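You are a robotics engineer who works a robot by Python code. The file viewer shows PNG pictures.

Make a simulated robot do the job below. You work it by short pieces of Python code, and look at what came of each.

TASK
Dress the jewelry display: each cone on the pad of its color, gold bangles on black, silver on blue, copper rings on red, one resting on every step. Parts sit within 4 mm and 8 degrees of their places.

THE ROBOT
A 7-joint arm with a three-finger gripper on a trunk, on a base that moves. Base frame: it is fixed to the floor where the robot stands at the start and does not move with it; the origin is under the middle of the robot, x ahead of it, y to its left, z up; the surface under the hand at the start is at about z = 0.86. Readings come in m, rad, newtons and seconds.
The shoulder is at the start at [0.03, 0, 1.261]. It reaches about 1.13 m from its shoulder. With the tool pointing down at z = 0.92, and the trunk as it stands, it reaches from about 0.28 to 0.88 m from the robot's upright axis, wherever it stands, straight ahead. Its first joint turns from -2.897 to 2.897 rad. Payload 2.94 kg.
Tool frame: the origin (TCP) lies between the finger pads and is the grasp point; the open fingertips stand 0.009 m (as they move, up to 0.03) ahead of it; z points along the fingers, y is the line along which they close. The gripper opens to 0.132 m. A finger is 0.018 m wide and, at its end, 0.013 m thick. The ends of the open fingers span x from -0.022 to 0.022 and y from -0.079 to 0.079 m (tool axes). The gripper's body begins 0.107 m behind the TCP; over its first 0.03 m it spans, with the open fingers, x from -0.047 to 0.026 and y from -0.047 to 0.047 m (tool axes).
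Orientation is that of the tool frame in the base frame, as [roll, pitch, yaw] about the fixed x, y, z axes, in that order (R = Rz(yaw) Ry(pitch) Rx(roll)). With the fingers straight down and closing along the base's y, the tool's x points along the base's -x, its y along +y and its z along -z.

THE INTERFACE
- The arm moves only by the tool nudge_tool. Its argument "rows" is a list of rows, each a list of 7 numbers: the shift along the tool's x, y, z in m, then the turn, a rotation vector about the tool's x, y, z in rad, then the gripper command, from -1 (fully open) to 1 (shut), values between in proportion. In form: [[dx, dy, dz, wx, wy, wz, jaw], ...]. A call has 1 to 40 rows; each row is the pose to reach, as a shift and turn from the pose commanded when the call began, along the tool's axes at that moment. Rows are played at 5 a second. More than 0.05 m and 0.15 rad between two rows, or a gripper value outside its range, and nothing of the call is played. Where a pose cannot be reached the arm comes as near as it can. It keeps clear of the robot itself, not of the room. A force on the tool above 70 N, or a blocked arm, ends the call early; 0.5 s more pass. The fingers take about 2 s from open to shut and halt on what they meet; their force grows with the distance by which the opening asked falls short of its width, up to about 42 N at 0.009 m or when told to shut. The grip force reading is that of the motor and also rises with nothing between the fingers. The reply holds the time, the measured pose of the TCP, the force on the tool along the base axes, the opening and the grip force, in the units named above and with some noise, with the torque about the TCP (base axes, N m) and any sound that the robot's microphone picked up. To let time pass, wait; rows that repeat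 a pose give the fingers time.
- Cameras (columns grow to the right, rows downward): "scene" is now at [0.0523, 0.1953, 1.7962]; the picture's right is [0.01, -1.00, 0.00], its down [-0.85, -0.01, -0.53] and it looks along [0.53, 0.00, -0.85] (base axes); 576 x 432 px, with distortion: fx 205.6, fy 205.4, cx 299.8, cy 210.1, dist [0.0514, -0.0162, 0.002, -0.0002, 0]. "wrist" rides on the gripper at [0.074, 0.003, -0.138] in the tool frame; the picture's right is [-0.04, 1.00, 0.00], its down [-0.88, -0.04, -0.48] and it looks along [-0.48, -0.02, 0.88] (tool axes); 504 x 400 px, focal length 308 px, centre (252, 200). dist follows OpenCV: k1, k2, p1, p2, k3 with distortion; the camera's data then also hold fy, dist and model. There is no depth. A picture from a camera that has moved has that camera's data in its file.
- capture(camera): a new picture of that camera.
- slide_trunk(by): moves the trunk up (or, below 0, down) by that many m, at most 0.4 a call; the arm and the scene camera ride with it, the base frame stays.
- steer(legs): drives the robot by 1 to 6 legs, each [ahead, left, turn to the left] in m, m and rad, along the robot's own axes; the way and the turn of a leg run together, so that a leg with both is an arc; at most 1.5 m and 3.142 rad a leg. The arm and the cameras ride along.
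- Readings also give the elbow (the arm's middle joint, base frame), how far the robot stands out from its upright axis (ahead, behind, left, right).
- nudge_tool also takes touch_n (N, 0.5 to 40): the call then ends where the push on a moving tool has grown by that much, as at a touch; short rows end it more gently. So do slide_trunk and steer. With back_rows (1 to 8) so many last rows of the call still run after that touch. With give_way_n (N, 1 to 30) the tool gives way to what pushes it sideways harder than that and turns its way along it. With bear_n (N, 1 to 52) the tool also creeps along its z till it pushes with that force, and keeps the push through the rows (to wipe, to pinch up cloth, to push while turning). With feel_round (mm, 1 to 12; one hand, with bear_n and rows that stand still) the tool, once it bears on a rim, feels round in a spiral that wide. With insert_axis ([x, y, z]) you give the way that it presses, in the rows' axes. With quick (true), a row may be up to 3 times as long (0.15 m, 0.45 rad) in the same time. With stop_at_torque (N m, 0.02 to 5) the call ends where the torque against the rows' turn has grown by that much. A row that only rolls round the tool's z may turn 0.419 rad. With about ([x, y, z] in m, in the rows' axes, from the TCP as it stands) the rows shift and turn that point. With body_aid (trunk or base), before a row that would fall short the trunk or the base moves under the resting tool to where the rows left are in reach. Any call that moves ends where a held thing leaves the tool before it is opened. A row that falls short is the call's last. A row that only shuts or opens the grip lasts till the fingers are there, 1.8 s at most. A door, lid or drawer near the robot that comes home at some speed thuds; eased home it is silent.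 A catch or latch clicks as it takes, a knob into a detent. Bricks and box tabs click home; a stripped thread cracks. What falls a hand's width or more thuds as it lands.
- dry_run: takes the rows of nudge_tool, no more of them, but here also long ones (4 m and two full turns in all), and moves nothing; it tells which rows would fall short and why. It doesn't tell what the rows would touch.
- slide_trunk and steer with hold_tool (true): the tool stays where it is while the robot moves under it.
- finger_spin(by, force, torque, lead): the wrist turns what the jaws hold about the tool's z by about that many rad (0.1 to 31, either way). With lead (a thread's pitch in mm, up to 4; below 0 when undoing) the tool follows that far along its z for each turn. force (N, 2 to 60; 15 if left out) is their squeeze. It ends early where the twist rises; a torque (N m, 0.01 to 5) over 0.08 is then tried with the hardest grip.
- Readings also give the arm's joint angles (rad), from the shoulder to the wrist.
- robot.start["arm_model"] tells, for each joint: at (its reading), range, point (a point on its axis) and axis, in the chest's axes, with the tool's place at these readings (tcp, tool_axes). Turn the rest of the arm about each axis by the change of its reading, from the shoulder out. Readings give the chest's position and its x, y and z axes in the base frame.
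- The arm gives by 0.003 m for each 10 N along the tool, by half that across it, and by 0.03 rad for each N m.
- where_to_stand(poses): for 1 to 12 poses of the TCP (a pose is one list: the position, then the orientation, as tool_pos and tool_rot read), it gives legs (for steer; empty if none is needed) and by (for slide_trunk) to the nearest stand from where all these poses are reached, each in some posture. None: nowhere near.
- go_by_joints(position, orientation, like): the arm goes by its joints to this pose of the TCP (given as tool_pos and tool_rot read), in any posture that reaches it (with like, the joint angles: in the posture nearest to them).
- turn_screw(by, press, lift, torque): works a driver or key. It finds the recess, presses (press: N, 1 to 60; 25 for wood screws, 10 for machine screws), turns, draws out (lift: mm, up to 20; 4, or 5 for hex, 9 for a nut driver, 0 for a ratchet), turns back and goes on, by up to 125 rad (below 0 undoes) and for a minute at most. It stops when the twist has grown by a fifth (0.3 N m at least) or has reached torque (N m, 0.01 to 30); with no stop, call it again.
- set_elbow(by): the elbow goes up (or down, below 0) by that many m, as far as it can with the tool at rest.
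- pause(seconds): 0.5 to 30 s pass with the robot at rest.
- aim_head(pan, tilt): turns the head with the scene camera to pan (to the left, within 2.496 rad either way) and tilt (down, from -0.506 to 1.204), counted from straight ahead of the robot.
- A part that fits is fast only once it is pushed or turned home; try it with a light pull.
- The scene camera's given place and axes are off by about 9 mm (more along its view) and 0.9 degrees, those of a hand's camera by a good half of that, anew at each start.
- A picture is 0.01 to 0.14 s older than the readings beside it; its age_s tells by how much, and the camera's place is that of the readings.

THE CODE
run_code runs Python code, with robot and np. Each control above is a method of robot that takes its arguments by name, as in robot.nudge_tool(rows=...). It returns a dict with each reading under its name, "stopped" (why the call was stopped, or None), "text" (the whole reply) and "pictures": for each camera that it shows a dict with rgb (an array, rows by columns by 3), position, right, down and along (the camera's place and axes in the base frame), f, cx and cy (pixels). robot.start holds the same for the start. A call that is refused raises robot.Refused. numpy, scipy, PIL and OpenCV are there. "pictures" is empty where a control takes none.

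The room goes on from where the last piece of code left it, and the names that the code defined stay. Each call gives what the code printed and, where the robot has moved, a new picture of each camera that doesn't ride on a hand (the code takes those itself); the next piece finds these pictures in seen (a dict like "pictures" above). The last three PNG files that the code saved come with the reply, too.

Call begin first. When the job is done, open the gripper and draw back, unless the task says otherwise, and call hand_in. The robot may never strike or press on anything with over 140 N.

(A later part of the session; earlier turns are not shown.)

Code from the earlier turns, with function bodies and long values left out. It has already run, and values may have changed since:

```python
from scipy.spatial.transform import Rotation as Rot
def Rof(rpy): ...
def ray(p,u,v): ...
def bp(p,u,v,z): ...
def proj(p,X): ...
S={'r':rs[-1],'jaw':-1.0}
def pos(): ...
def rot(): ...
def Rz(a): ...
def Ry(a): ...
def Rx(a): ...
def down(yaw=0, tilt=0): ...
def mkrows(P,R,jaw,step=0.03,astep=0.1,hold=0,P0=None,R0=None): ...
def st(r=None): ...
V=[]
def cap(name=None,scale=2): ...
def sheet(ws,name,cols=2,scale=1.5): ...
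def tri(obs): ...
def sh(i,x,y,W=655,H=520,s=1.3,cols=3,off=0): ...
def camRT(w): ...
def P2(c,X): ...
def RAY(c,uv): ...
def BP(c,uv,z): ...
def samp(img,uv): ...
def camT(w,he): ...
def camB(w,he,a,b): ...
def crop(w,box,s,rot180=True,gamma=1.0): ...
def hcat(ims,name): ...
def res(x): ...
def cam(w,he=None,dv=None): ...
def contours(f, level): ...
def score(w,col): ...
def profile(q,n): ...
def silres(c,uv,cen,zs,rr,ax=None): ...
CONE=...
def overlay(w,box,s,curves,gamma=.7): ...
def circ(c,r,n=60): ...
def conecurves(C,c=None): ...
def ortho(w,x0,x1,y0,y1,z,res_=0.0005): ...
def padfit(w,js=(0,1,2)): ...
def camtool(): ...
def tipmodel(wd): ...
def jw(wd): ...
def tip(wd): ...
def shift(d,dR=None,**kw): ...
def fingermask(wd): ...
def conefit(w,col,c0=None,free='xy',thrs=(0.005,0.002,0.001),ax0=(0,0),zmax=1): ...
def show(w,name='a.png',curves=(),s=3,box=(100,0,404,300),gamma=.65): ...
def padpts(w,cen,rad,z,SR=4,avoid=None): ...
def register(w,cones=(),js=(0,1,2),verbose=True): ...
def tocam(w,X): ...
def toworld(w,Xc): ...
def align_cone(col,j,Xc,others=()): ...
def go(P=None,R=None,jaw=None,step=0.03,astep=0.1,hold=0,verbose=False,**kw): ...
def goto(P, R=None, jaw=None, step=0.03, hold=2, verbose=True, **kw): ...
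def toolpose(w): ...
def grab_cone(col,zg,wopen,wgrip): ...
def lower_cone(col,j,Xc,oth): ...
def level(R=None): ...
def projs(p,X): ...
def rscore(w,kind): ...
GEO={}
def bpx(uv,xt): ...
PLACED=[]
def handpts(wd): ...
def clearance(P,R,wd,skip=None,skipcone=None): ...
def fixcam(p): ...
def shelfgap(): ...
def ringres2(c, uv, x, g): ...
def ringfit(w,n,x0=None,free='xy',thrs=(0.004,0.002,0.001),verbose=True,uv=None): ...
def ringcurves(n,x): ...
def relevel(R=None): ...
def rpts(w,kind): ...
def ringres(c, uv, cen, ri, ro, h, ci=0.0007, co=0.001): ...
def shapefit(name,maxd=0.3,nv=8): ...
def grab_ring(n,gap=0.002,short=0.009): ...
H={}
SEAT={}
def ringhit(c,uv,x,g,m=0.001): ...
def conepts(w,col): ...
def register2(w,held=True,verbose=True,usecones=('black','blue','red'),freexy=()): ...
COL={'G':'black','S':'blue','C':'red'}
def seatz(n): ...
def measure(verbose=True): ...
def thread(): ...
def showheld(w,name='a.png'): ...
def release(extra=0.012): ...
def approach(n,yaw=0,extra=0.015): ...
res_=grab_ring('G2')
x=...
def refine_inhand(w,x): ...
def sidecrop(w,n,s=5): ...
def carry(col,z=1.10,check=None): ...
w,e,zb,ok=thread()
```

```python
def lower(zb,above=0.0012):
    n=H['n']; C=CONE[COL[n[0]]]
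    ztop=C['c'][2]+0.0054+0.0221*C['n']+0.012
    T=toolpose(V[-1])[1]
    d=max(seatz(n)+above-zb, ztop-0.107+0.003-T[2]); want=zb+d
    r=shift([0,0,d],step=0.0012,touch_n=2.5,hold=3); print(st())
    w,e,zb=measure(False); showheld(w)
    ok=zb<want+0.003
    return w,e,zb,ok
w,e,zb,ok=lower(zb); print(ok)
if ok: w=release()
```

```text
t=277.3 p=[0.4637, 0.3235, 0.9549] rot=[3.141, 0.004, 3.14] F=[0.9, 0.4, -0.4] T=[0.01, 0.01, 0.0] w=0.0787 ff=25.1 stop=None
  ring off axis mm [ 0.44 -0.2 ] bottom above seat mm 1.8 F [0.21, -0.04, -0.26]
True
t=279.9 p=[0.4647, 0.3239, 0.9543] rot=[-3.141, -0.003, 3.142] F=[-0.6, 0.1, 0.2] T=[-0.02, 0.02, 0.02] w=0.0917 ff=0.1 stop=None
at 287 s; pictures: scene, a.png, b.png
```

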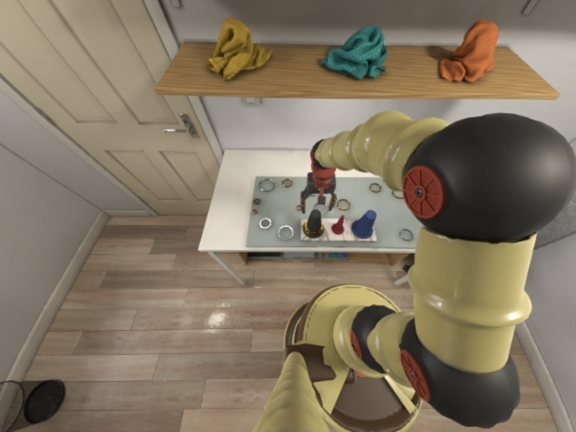

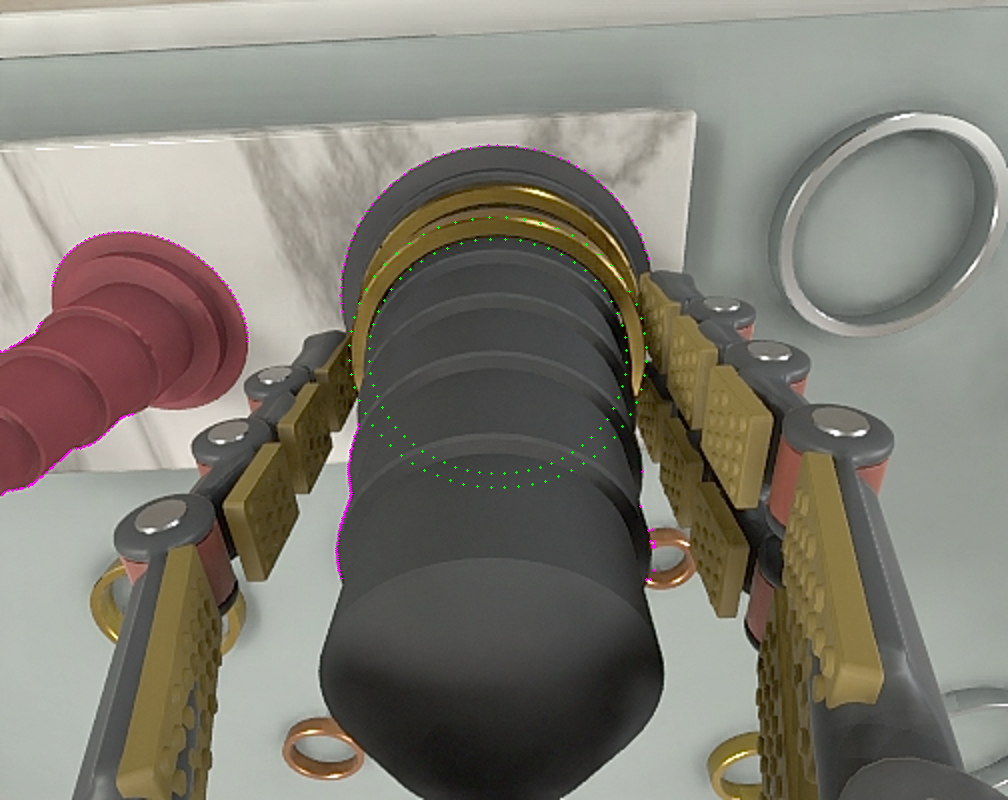

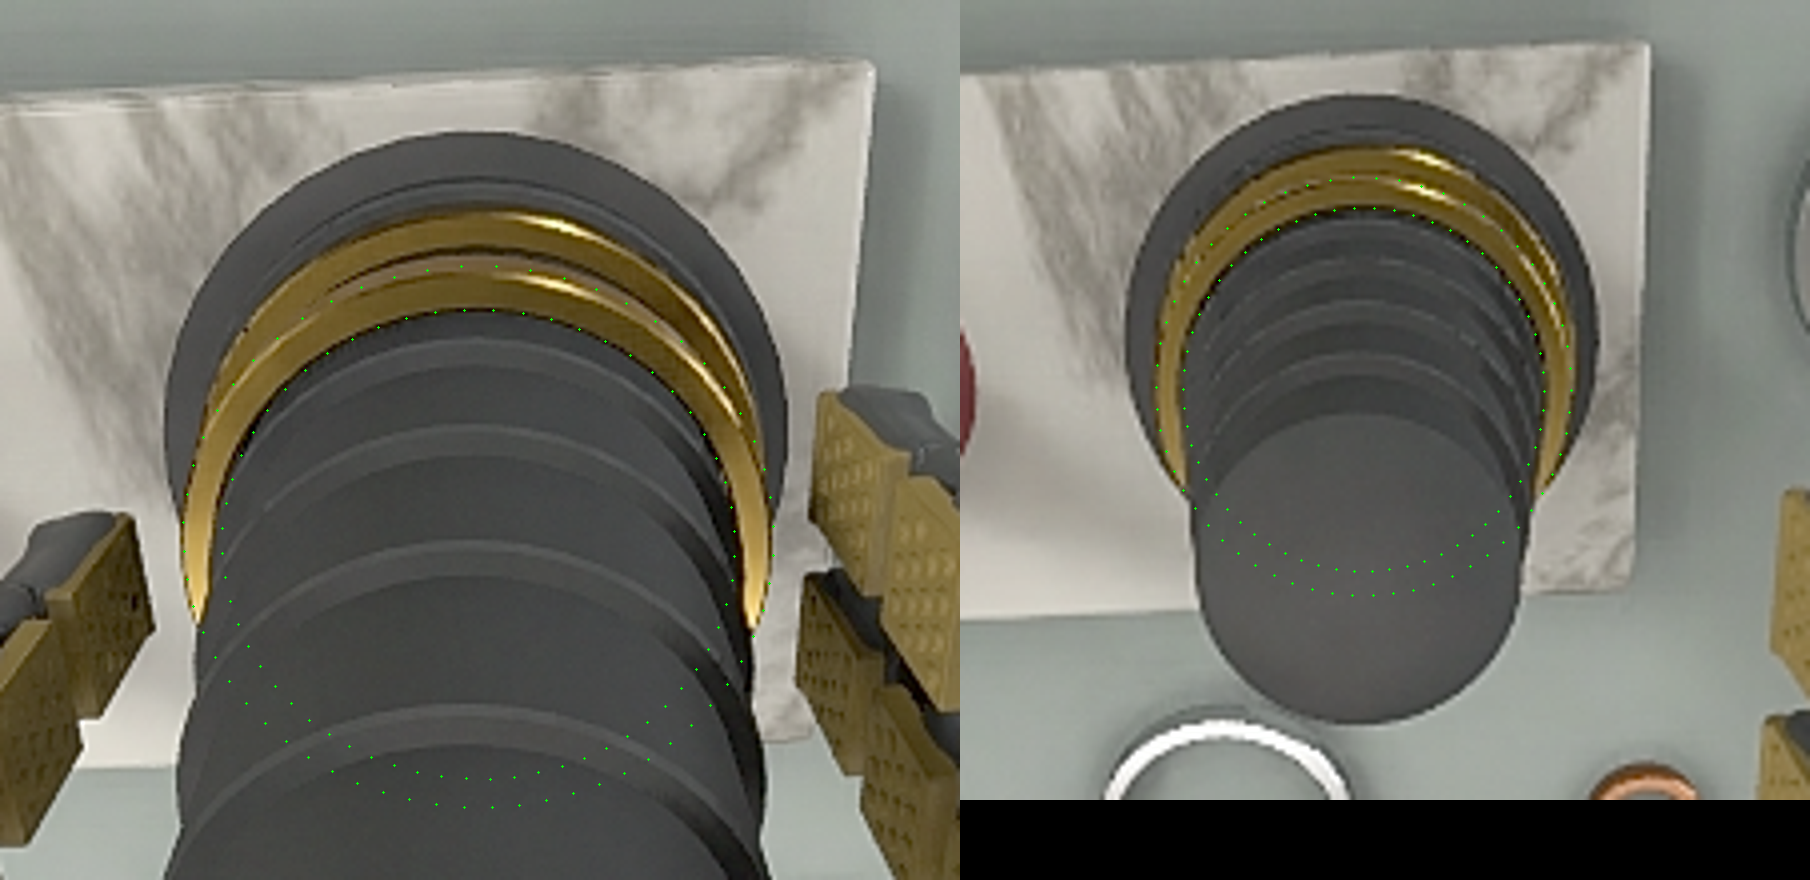

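```python
def pick(n,yaw=0,extra=0.015,**kw):
    approach(n,yaw,extra)
    res_=grab_ring(n,**kw)
    if not res_: return False
    w,x=res_; show(w,'c.png',curves=ringcurves(n,x),s=2)
    good=abs(x[2]-toworld(w,H['Xc'])[2])<0.003 and np.linalg.norm(x[3:])<np.radians(3.5) and w['sd']<0.45 and abs(S['r']['grip_width']-2*GEO[n]['ro'])<0.0028
    if good: refine_inhand(w,x)
    else: print('CHECK the grasp')
    return good
def place():
    n=H['n']; carry(COL[n[0]])
    w,e,zb,ok=thread()
    if not ok or np.linalg.norm(e)>0.001: showheld(w); print('CHECK alignment'); return False
    w,e,zb,ok=lower(zb)
    if not ok: print('CHECK lowering'); return False
    release(); return True
if pick('G3'): print(place())
```

```text
t=294.3 p=[0.6893, -0.146, 0.9354] rot=[3.139, 0.001, -3.141] F=[0.8, 0.1, 0.1] T=[-0.03, 0.0, 0.01] w=0.0882 ff=0.0 stop=None shelf gap 0.082
G3 fit [ 0.69   -0.1456  0.8774] tilt [0. 0.] n 739 sd 0.28 rel [  1.1  -0.1 -58. ]
G3 fit [ 0.6906 -0.1451  0.878 ] tilt [0. 0.] n 904 sd 0.25 rel [ -0.5  -2.1 -26.2]
dz by reading -2.7 by picture -2.0
t=300.4 p=[0.6895, -0.1461, 0.9019] rot=[3.137, -0.001, 3.14] F=[-0.6, -0.2, -0.1] T=[-0.02, 0.01, 0.01] w=0.0722 ff=25.0 stop=None [0.16, 0.12, 0.23]
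G3 fit [ 0.6891 -0.1452  0.8774] tilt [0. 0.] n 768 sd 0.29 rel [ -0.5   0.8 -24.3]
t=301.9 p=[0.6902, -0.1485, 0.9163] rot=[3.133, -0.002, 3.141] F=[1.5, -0.2, -1.0] T=[0.04, -0.01, 0.03] w=0.0722 ff=24.7 stop=None [-0.08, -0.07, -0.56] shelf gap 0.093
G3 fit [ 0.69   -0.147   0.8923] tilt [0.3 1.2] n 783 sd 0.22 rel [ -0.6   0.9 -24.1]
G3 fit [ 0.69   -0.147   0.8921] tilt [0. 0.] n 783 sd 0.25 rel [ -0.6   0.9 -24.3]
in hand (tool) [ 0.6  0.7 24.3] slip z 0.2
in hand [ 0.6  0.7 24.2]
t=310.3 p=[0.4643, 0.3255, 1.1018] rot=[3.139, -0.001, 3.14] F=[-0.1, -0.5, -1.2] T=[-0.03, 0.0, 0.02] w=0.0722 ff=24.5 stop=None
reg [(0, 62), (1, 94), (2, 70), ('black', 70), ('blue', 21), ('red', 72)] [ 0.3  1.   0.4 -2.6 -0.1  0.5] 0.15
  ring off axis mm [0.01 2.35] bottom above seat mm 126.1 F [0.1, 0.5, -0.75]
  ring off axis mm [-0.49 -1.2 ] bottom above seat mm 103.3 F [-0.03, -0.14, -0.41]
reg [(0, 16), (1, 79), (2, 61), ('black', 119), ('red', 136)] [ 0.9  0.1 -0.8 -2.1 -0.4 -0.3] 0.12
  ring off axis mm [ 0.47 -0.46] bottom above seat mm 28.3 F [0.17, -0.16, -0.31]
  ring off axis mm [0.72 0.61] bottom above seat mm 27.5 F [-0.19, -0.04, -0.46]
  ring off axis mm [-0.21  0.55] bottom above seat mm 27.1 F [-0.08, -0.16, -0.37]
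  ring off axis mm [-0.13 -0.38] bottom above seat mm 26.3 F [0.3, 0.01, -0.21]
STOP stopped in row 23: the force on the tool changed by as much as was asked; the commanded po
t=323.6 p=[0.4643, 0.3236, 0.9777] rot=[3.141, -0.001, 3.14] F=[-0.3, 0.4, -0.4] T=[0.0, 0.01, 0.02] w=0.0722 ff=24.5 stop=stopped in row 23: the force on the tool changed by as much as was asked; the commanded pose now lies on the row's line, as far along as the tool got
  ring off axis mm [-0.27 -0.79] bottom above seat mm 1.9 F [-1.24, -0.88, 2.64]
t=325.8 p=[0.4645, 0.3235, 0.9779] rot=[-3.14, -0.003, 3.14] F=[-0.1, -0.2, -0.3] T=[0.0, -0.01, 0.01] w=0.0851 ff=0.0 stop=None
True
at 331 s; pictures: scene, c.png, a.png, b.png
```

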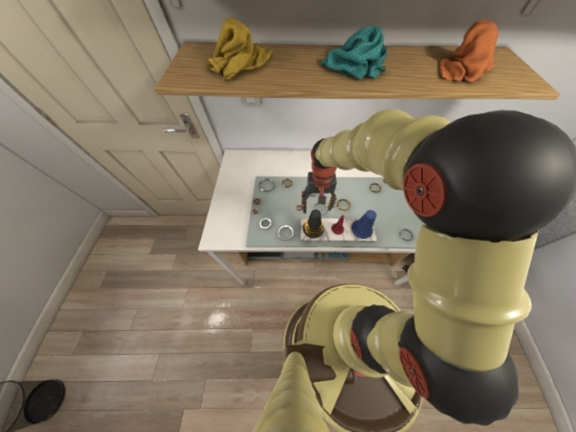

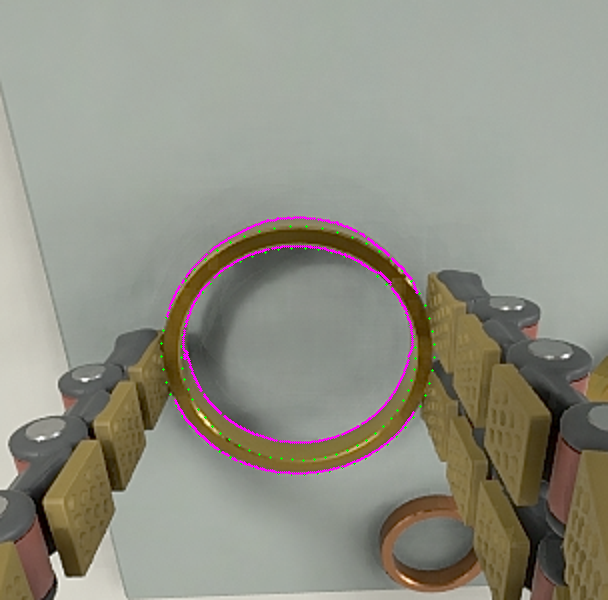

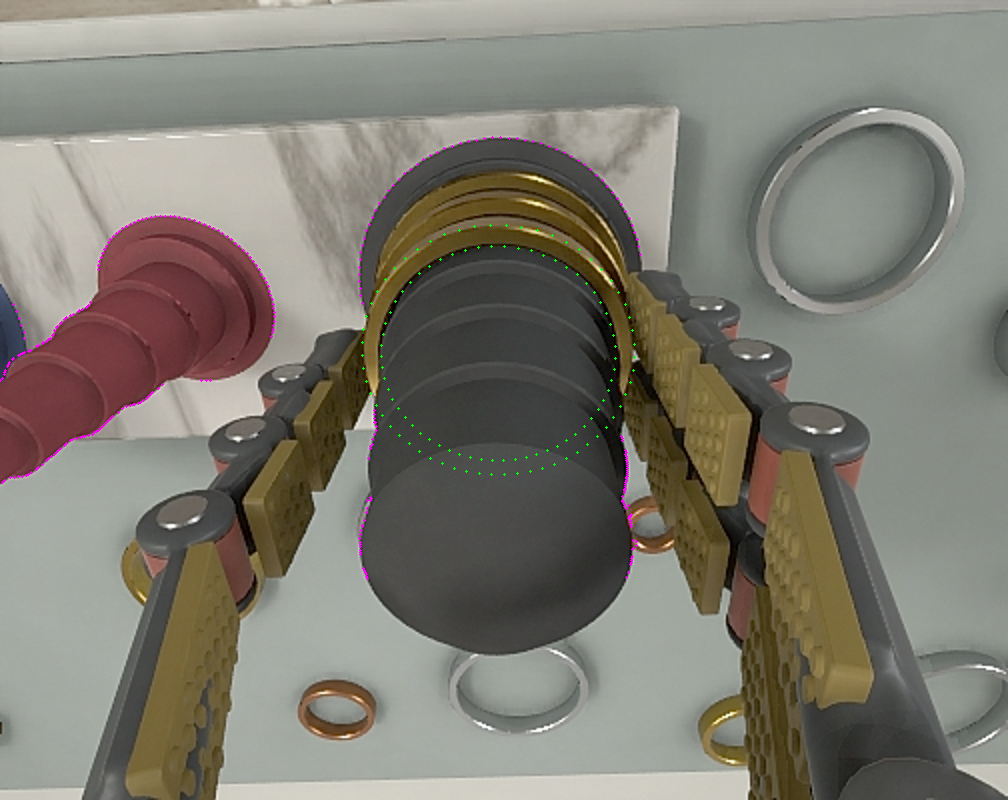

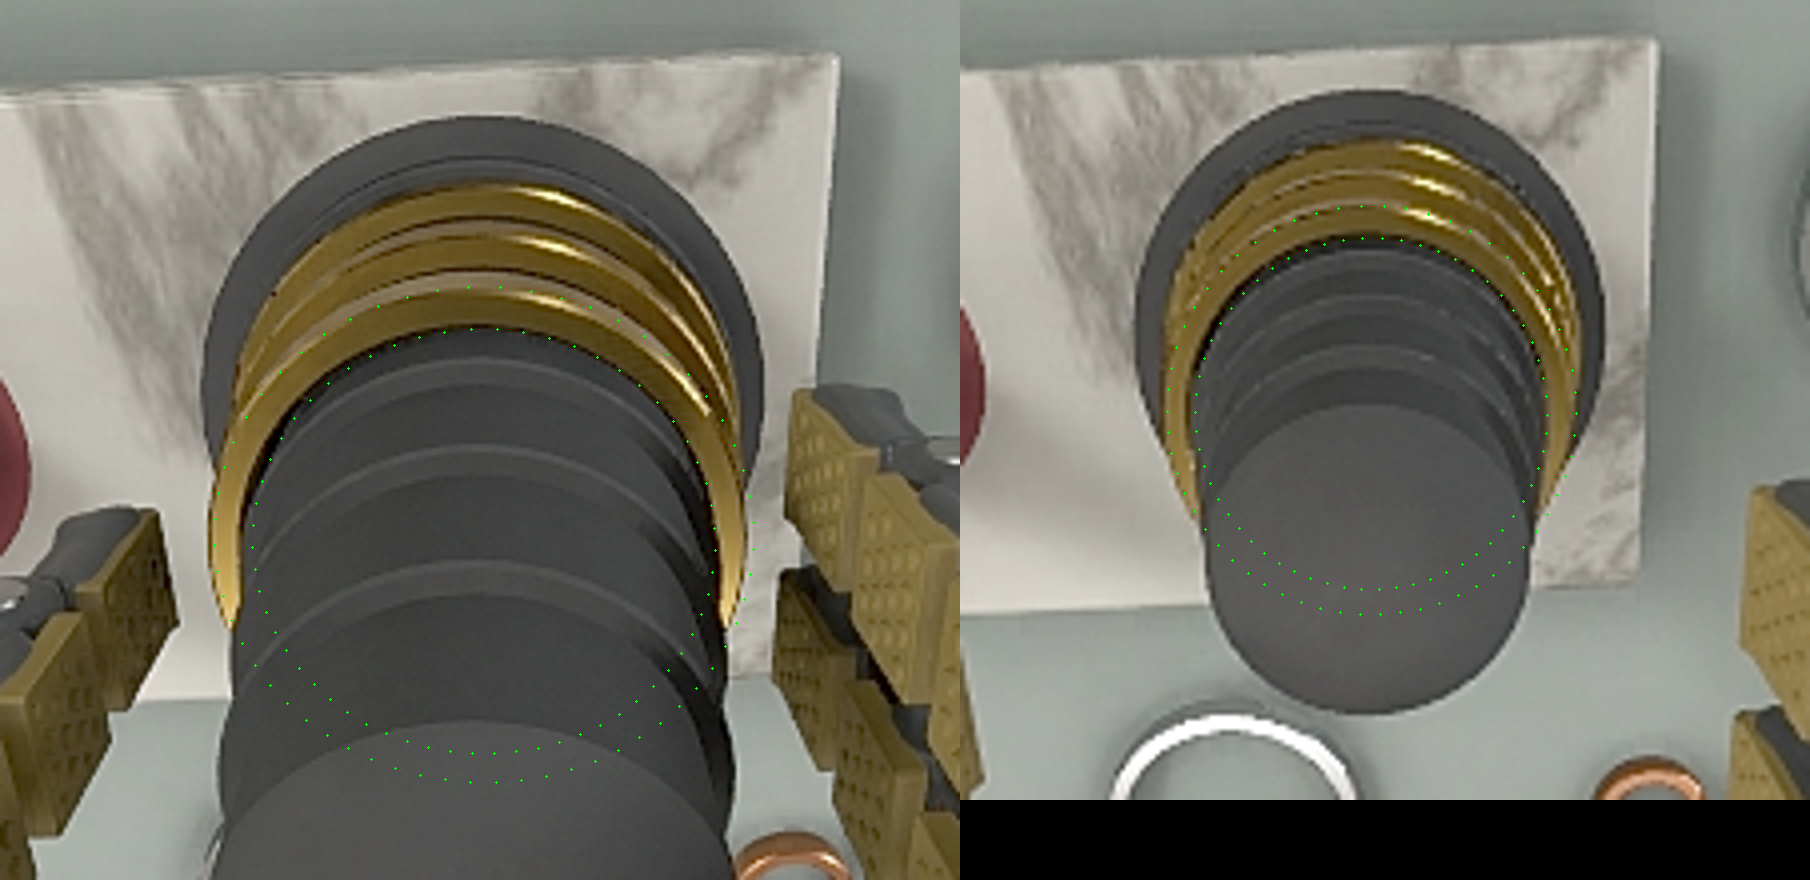

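```python
lower.__defaults__=(0.002,)
if pick('G4'): print(place())
```

```text
t=337.7 p=[0.613, 0.1612, 0.9397] rot=[3.14, 0.0, -3.14] F=[0.1, 0.3, 0.1] T=[-0.01, 0.05, -0.02] w=0.0825 ff=0.1 stop=None shelf gap 0.118
G4 fit [0.613  0.162  0.8774] tilt [0. 0.] n 689 sd 0.34 rel [  0.1   1.1 -62.3]
G4 fit [0.6118 0.162  0.8771] tilt [0. 0.] n 824 sd 0.29 rel [ -0.6   0.5 -25.7]
dz by reading -0.3 by picture -0.5
t=344.3 p=[0.611, 0.1602, 0.9048] rot=[3.142, -0.001, -3.14] F=[-0.1, 0.5, 0.3] T=[0.02, 0.0, 0.0] w=0.0659 ff=25.3 stop=None [-0.06, 0.06, -0.28]
G4 fit [0.6119 0.1605 0.8774] tilt [0. 0.] n 674 sd 0.27 rel [  0.8   0.1 -27. ]
t=345.8 p=[0.611, 0.1617, 0.9188] rot=[-3.141, -0.003, 3.141] F=[0.8, -0.7, -0.5] T=[0.0, 0.02, -0.01] w=0.0659 ff=24.8 stop=None [0.43, -0.14, 0.01] shelf gap 0.129
G4 fit [0.6112 0.1617 0.893 ] tilt [0.  1.3] n 674 sd 0.21 rel [  0.3   0.2 -25.8]
G4 fit [0.6117 0.1617 0.8918] tilt [0. 0.] n 672 sd 0.24 rel [  0.7   0.1 -27. ]
in hand (tool) [-0.8  0.2 27. ] slip z 1.2
in hand [-0.5  0.2 26.4]
t=350.3 p=[0.4651, 0.3227, 1.1028] rot=[-3.141, -0.003, 3.141] F=[-1.1, 1.0, -1.4] T=[-0.02, 0.01, 0.0] w=0.0659 ff=24.6 stop=None
reg [(0, 66), (1, 94), (2, 75), ('black', 65), ('blue', 23), ('red', 70)] [ 1.2  1.4  0.5 -2.6  1.2  0.1] 0.17
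  ring off axis mm [ 2.74 -0.45] bottom above seat mm 102.8 F [-0.35, 0.49, -0.2]
  ring off axis mm [-1.14  1.83] bottom above seat mm 80.9 F [-0.2, -0.05, -0.47]
reg [(0, 28), (1, 90), (2, 65), ('black', 78), ('red', 139)] [ 0.3  0.4 -0.  -3.   0.8 -1. ] 0.15
  ring off axis mm [-0.93  1.18] bottom above seat mm 28.0 F [0.24, 0.12, -0.22]
  ring off axis mm [-0.72  0.2 ] bottom above seat mm 27.2 F [0.09, -0.38, -0.41]
  ring off axis mm [0.25 0.27] bottom above seat mm 26.5 F [0.48, -0.02, -0.55]
STOP stopped in row 21: the force on the tool changed by as much as was asked; the commanded po
t=361.7 p=[0.4638, 0.3235, 1.0032] rot=[-3.141, -0.003, 3.141] F=[0.0, -0.8, -0.6] T=[0.03, 0.0, -0.02] w=0.0659 ff=22.8 stop=stopped in row 21: the force on the tool changed by as much as was asked; the commanded pose now lies on the row's line, as far along as the tool got
  ring off axis mm [ 1.06 -0.87] bottom above seat mm 3.0 F [0.0, -0.8, -0.6]
t=363.8 p=[0.4638, 0.3235, 1.0031] rot=[-3.138, 0.004, 3.141] F=[-0.1, 0.2, -0.8] T=[0.0, 0.02, 0.02] w=0.0796 ff=0.1 stop=None
True
at 368 s; pictures: scene, c.png, a.png, b.png
```

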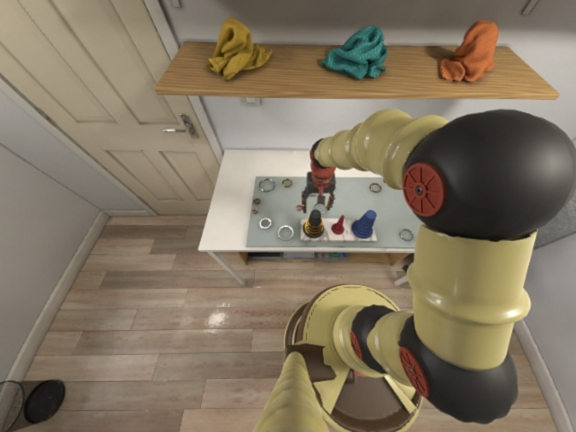

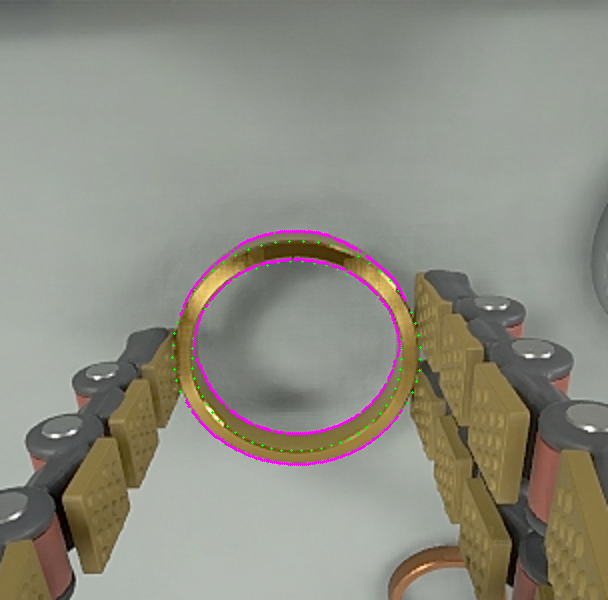

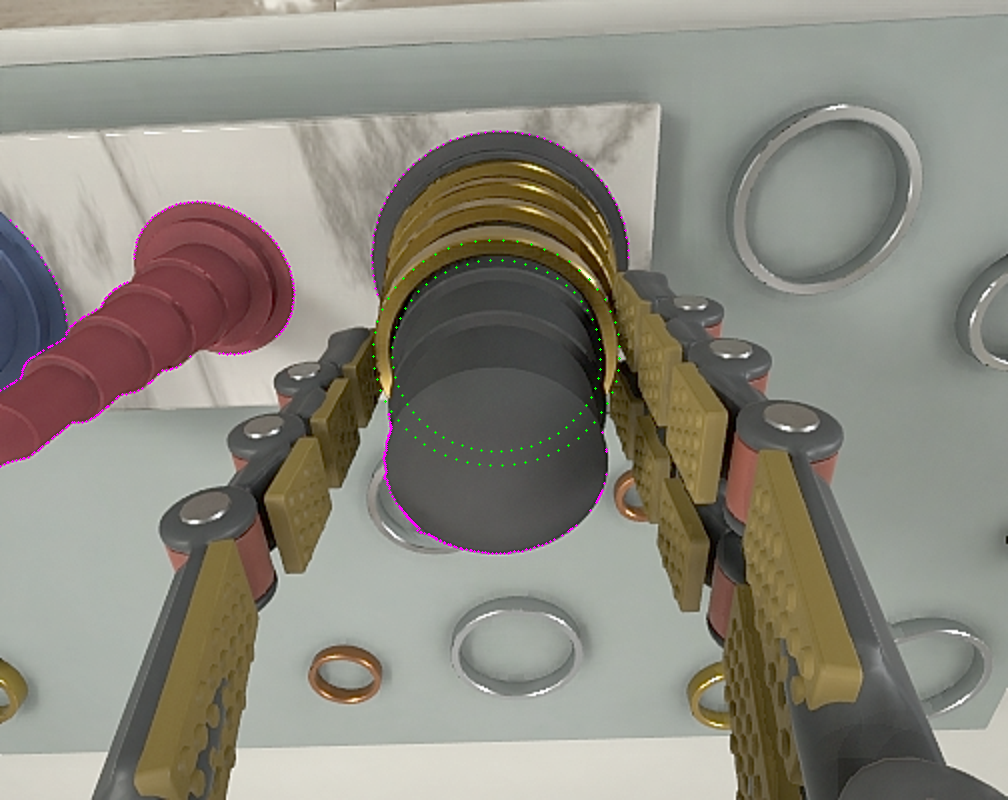

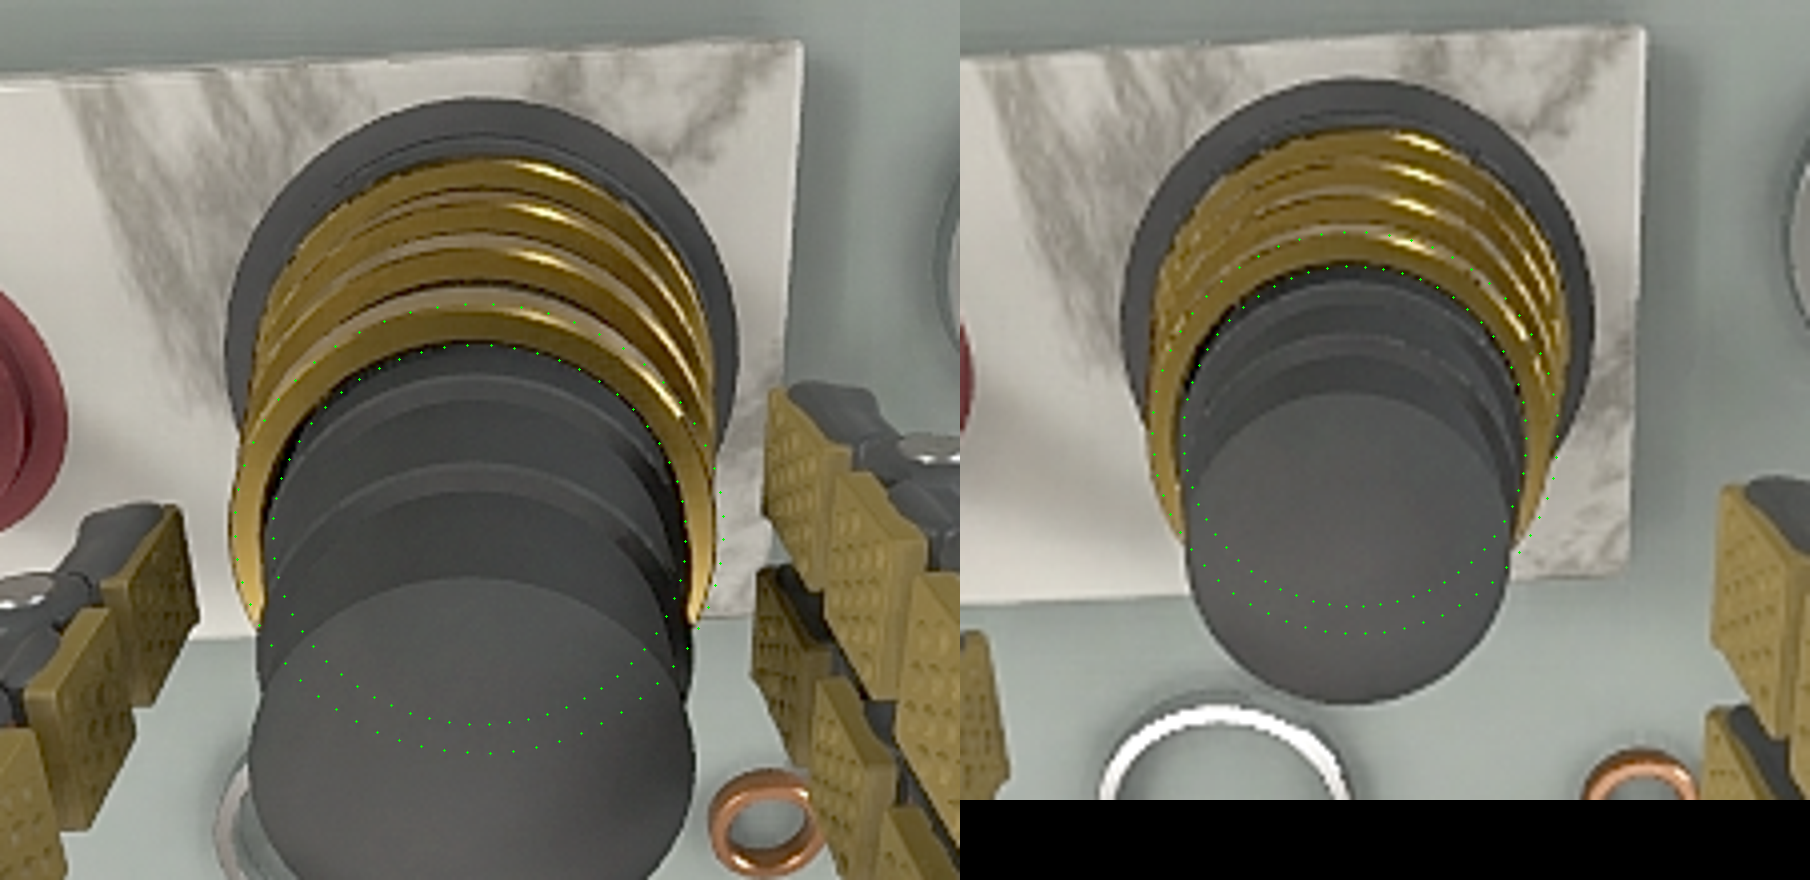

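```python
if pick('G5'): print(place())
```

```text
t=375.5 p=[0.7223, -0.0268, 0.9343] rot=[3.137, -0.001, -3.141] F=[-0.1, -0.4, 0.0] T=[0.0, 0.04, -0.01] w=0.0762 ff=0.0 stop=None shelf gap 0.061
G5 fit [ 0.7236 -0.0251  0.8774] tilt [0. 0.] n 610 sd 0.26 rel [  1.6   1.8 -56.8]
G5 fit [ 0.7237 -0.0256  0.8776] tilt [0. 0.] n 731 sd 0.26 rel [ -2.4   0.  -26.2]
dz by reading -0.7 by picture -0.5
t=380.7 p=[0.723, -0.0239, 0.9037] rot=[3.136, -0.003, -3.14] F=[0.6, -0.1, -0.7] T=[0.03, 0.02, 0.0] w=0.0603 ff=24.4 stop=None [0.01, -0.22, 0.2]
G5 fit [ 0.7239 -0.0236  0.8774] tilt [0. 0.] n 603 sd 0.24 rel [  1.1   0.7 -26.4]
t=382.2 p=[0.7237, -0.025, 0.9176] rot=[3.136, -0.003, -3.14] F=[-0.8, -0.4, -1.0] T=[-0.04, -0.02, 0.03] w=0.0603 ff=24.2 stop=None [0.27, -0.04, 0.07] shelf gap 0.07
G5 fit [ 0.7245 -0.0243  0.8915] tilt [0.5 0.6] n 610 sd 0.23 rel [  0.9   0.7 -25.9]
G5 fit [ 0.7246 -0.0243  0.891 ] tilt [0. 0.] n 609 sd 0.24 rel [  1.1   0.8 -26.4]
in hand (tool) [-1.1  0.6 26.4] slip z 0.5
in hand [-1.   0.6 26.2]
levelled [0.32 0.17 0.09] [-0.38 -0.29  0.03]
t=390.9 p=[0.4657, 0.3245, 1.0989] rot=[-3.135, 0.005, -3.141] F=[0.0, -0.4, -0.3] T=[-0.01, 0.01, 0.01] w=0.0603 ff=24.4 stop=None
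reg [(0, 63), (1, 94), (2, 75), ('black', 60), ('blue', 22), ('red', 74)] [ 0.3  0.5  0.4 -1.6  1.9 -1. ] 0.16
  ring off axis mm [3.06 0.72] bottom above seat mm 76.9 F [-0.52, -0.17, -0.22]
  ring off axis mm [-0.58 -0.42] bottom above seat mm 59.4 F [0.22, 0.19, -0.43]
reg [(0, 40), (1, 93), (2, 69), ('red', 110)] [ 0.8 -0.1  0.1 -0.9  0.3 -1. ] 0.13
  ring off axis mm [-0.09 -1.39] bottom above seat mm 29.3 F [-0.05, 0.19, -0.37]
  ring off axis mm [0.16 0.39] bottom above seat mm 27.6 F [-0.34, 0.17, -0.43]
t=400.8 p=[0.4618, 0.3246, 1.024] rot=[-3.135, 0.005, -3.141] F=[-0.1, 0.3, 1.5] T=[-0.01, -0.02, -0.02] w=0.0603 ff=24.2 stop=None
  ring off axis mm [-0.36  0.71] bottom above seat mm 2.5 F [-0.26, 0.11, -0.29]
t=403.2 p=[0.4621, 0.3243, 1.0243] rot=[-3.138, 0.001, -3.141] F=[0.2, -0.2, 0.3] T=[-0.02, 0.02, -0.03] w=0.0733 ff=0.1 stop=None
True
at 407 s; pictures: scene, c.png, a.png, b.png
```

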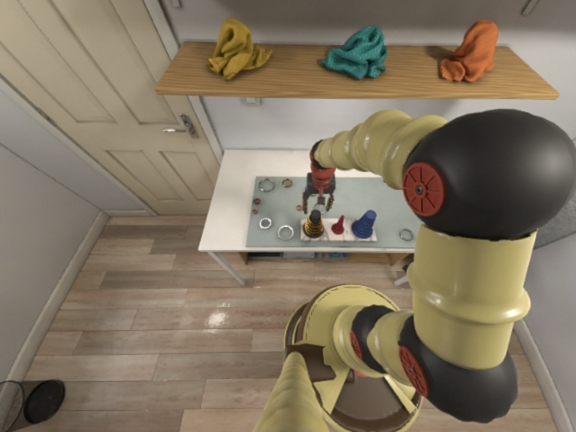

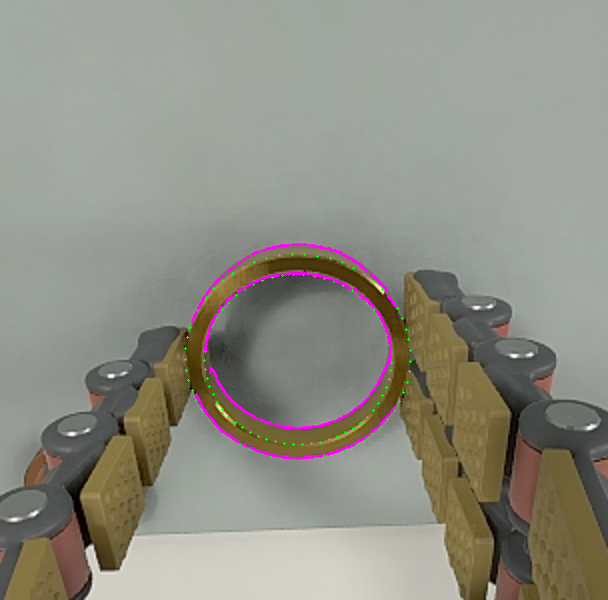

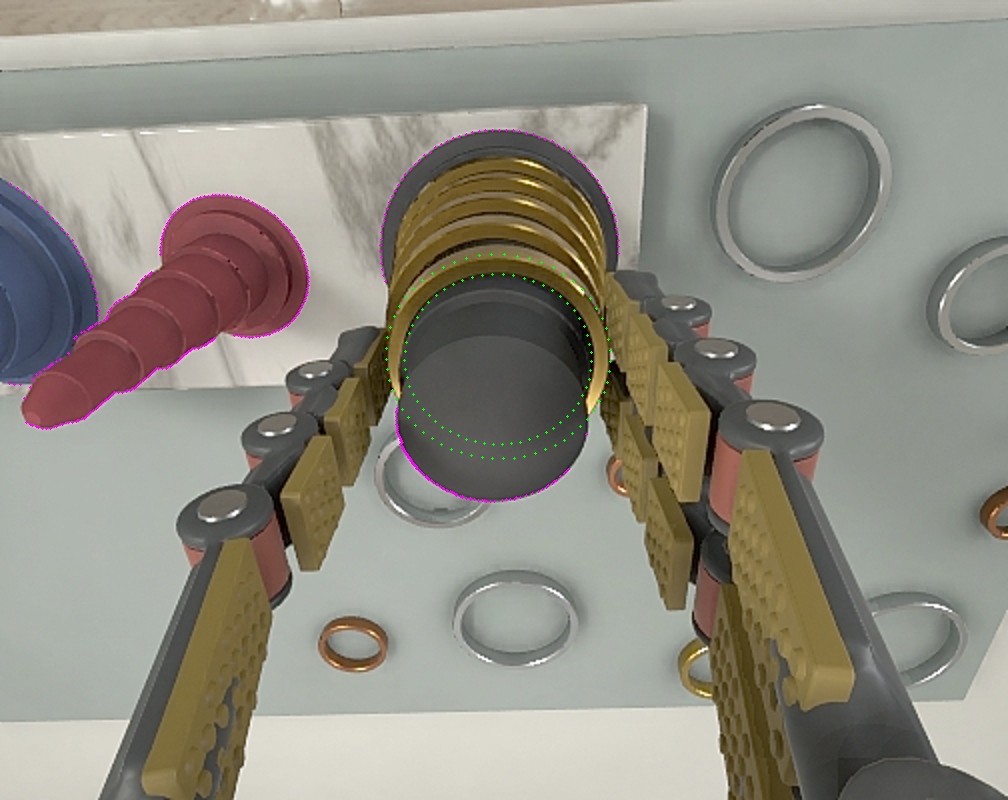

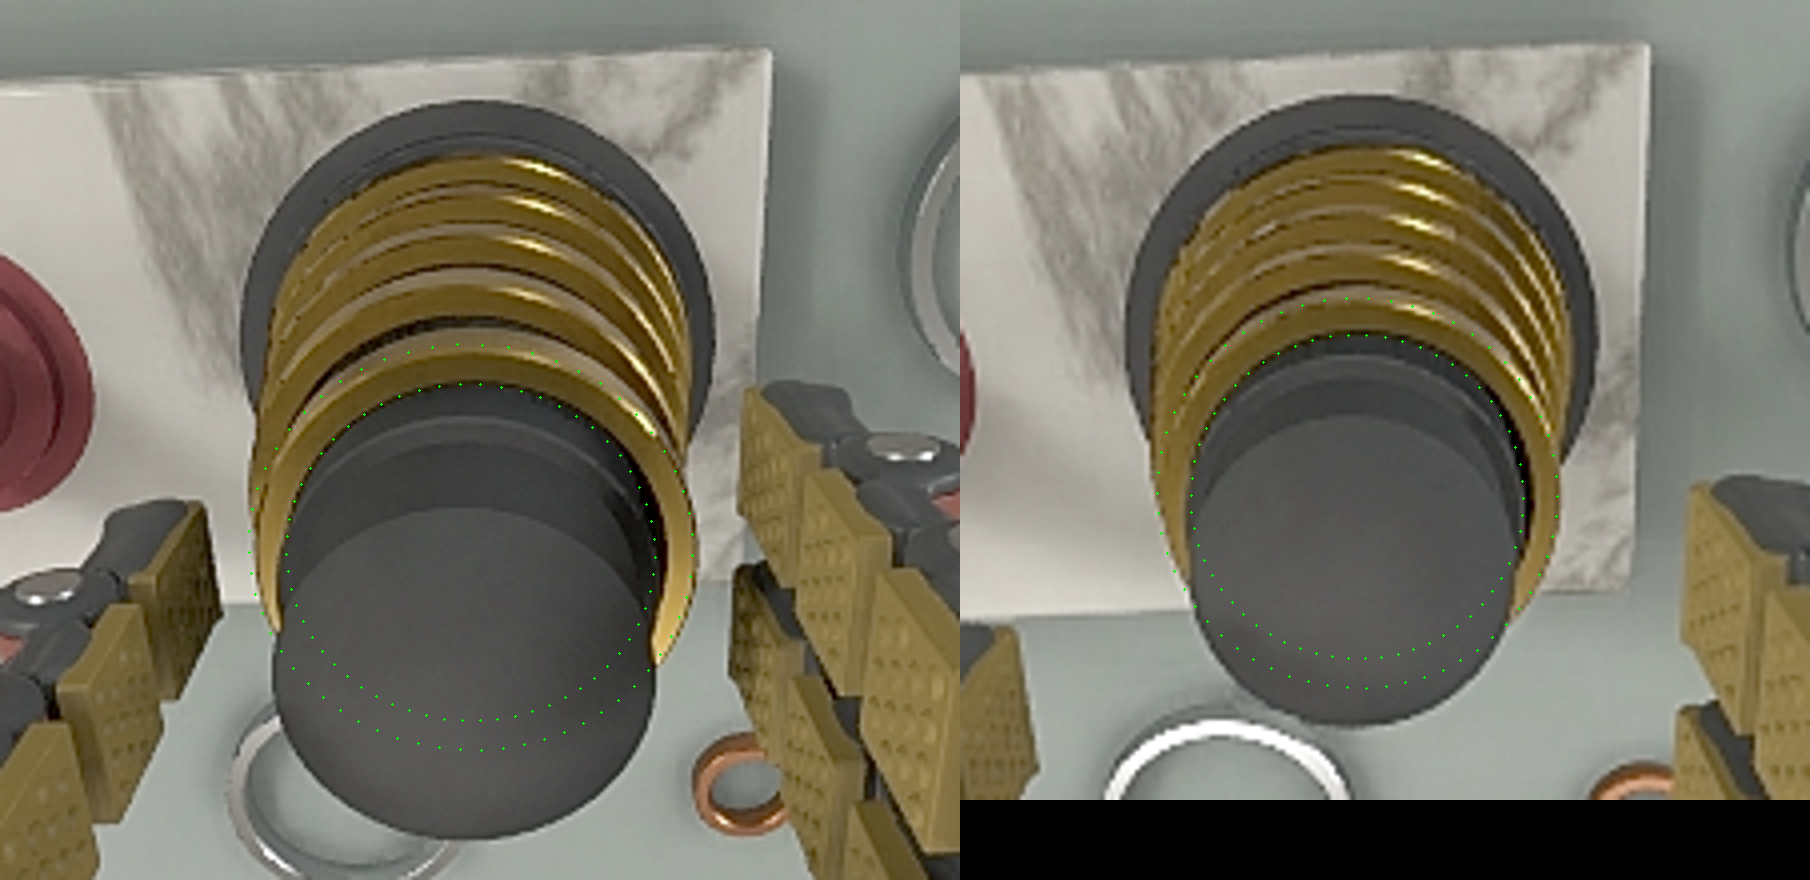

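```python
def relevel(R=None):
    R=S['R'] if R is None else R
    e=Rot.from_matrix(rot()@R.T).as_rotvec()
    if np.linalg.norm(e)>np.radians(0.5):
        S['cR']=Rot.from_rotvec(e*0.4).as_matrix()@R; go(None,R,hold=2)
        print('levelled',np.degrees(e).round(2),np.degrees(Rot.from_matrix(rot()@R.T).as_rotvec()).round(2))
if pick('G6'): print(place())
```

```text
t=413.0 p=[0.7512, 0.459, 0.9347] rot=[-3.138, 0.003, 3.141] F=[-0.2, -1.0, -0.1] T=[-0.02, 0.02, -0.03] w=0.0706 ff=0.0 stop=None shelf gap 0.05
G6 fit [0.7516 0.459  0.8774] tilt [0. 0.] n 526 sd 0.28 rel [  0.4   0.  -57.1]
G6 fit [0.7518 0.4591 0.8767] tilt [0. 0.] n 624 sd 0.25 rel [ -1.1   0.  -26.9]
dz by reading -0.2 by picture -0.9
t=419.2 p=[0.7517, 0.4592, 0.9055] rot=[-3.135, 0.001, 3.139] F=[0.7, 0.4, 1.3] T=[0.01, -0.02, -0.02] w=0.0548 ff=25.3 stop=None [-0.28, -0.24, 0.12]
G6 fit [0.7526 0.459  0.8774] tilt [0. 0.] n 502 sd 0.28 rel [  0.9   0.1 -28. ]
t=420.7 p=[0.7518, 0.4586, 0.9199] rot=[-3.135, 0.001, 3.139] F=[0.1, 0.3, -1.4] T=[0.0, -0.03, 0.04] w=0.0548 ff=25.4 stop=None [-0.01, -0.05, -0.53] shelf gap 0.059
G6 fit [0.7523 0.4584 0.893 ] tilt [0. 1.] n 568 sd 0.25 rel [  0.5   0.1 -26.8]
G6 fit [0.7528 0.4584 0.8918] tilt [0. 0.] n 559 sd 0.24 rel [  0.9   0.  -28. ]
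in hand (tool) [-0.9  0.2 28. ] slip z 1.2
in hand [-0.7  0.3 27.4]
t=427.2 p=[0.4619, 0.3264, 1.1012] rot=[-3.137, 0.002, 3.14] F=[0.3, 0.3, -0.1] T=[0.0, -0.01, 0.0] w=0.0548 ff=25.6 stop=None
reg [(0, 63), (1, 94), (2, 76), ('black', 46), ('blue', 23), ('red', 73)] [ 0.8  0.1  0.2 -1.9 -0.3  0.1] 0.17
  ring off axis mm [-0.39  1.99] bottom above seat mm 56.0 F [-0.38, 0.09, -0.01]
  ring off axis mm [0.21 0.19] bottom above seat mm 37.4 F [0.07, 0.19, -0.6]
t=435.1 p=[0.4618, 0.3239, 1.0472] rot=[-3.137, 0.002, -3.141] F=[0.9, 0.8, 0.3] T=[0.03, 0.04, -0.01] w=0.0548 ff=25.4 stop=None
  ring off axis mm [-1.   -0.11] bottom above seat mm 2.3 F [0.1, -0.05, -0.34]
t=437.3 p=[0.4622, 0.3243, 1.0464] rot=[-3.136, 0.0, -3.141] F=[-0.8, 0.0, -0.7] T=[-0.04, 0.01, -0.01] w=0.0678 ff=0.0 stop=None
True
at 440 s; pictures: scene, c.png, a.png, b.png
```

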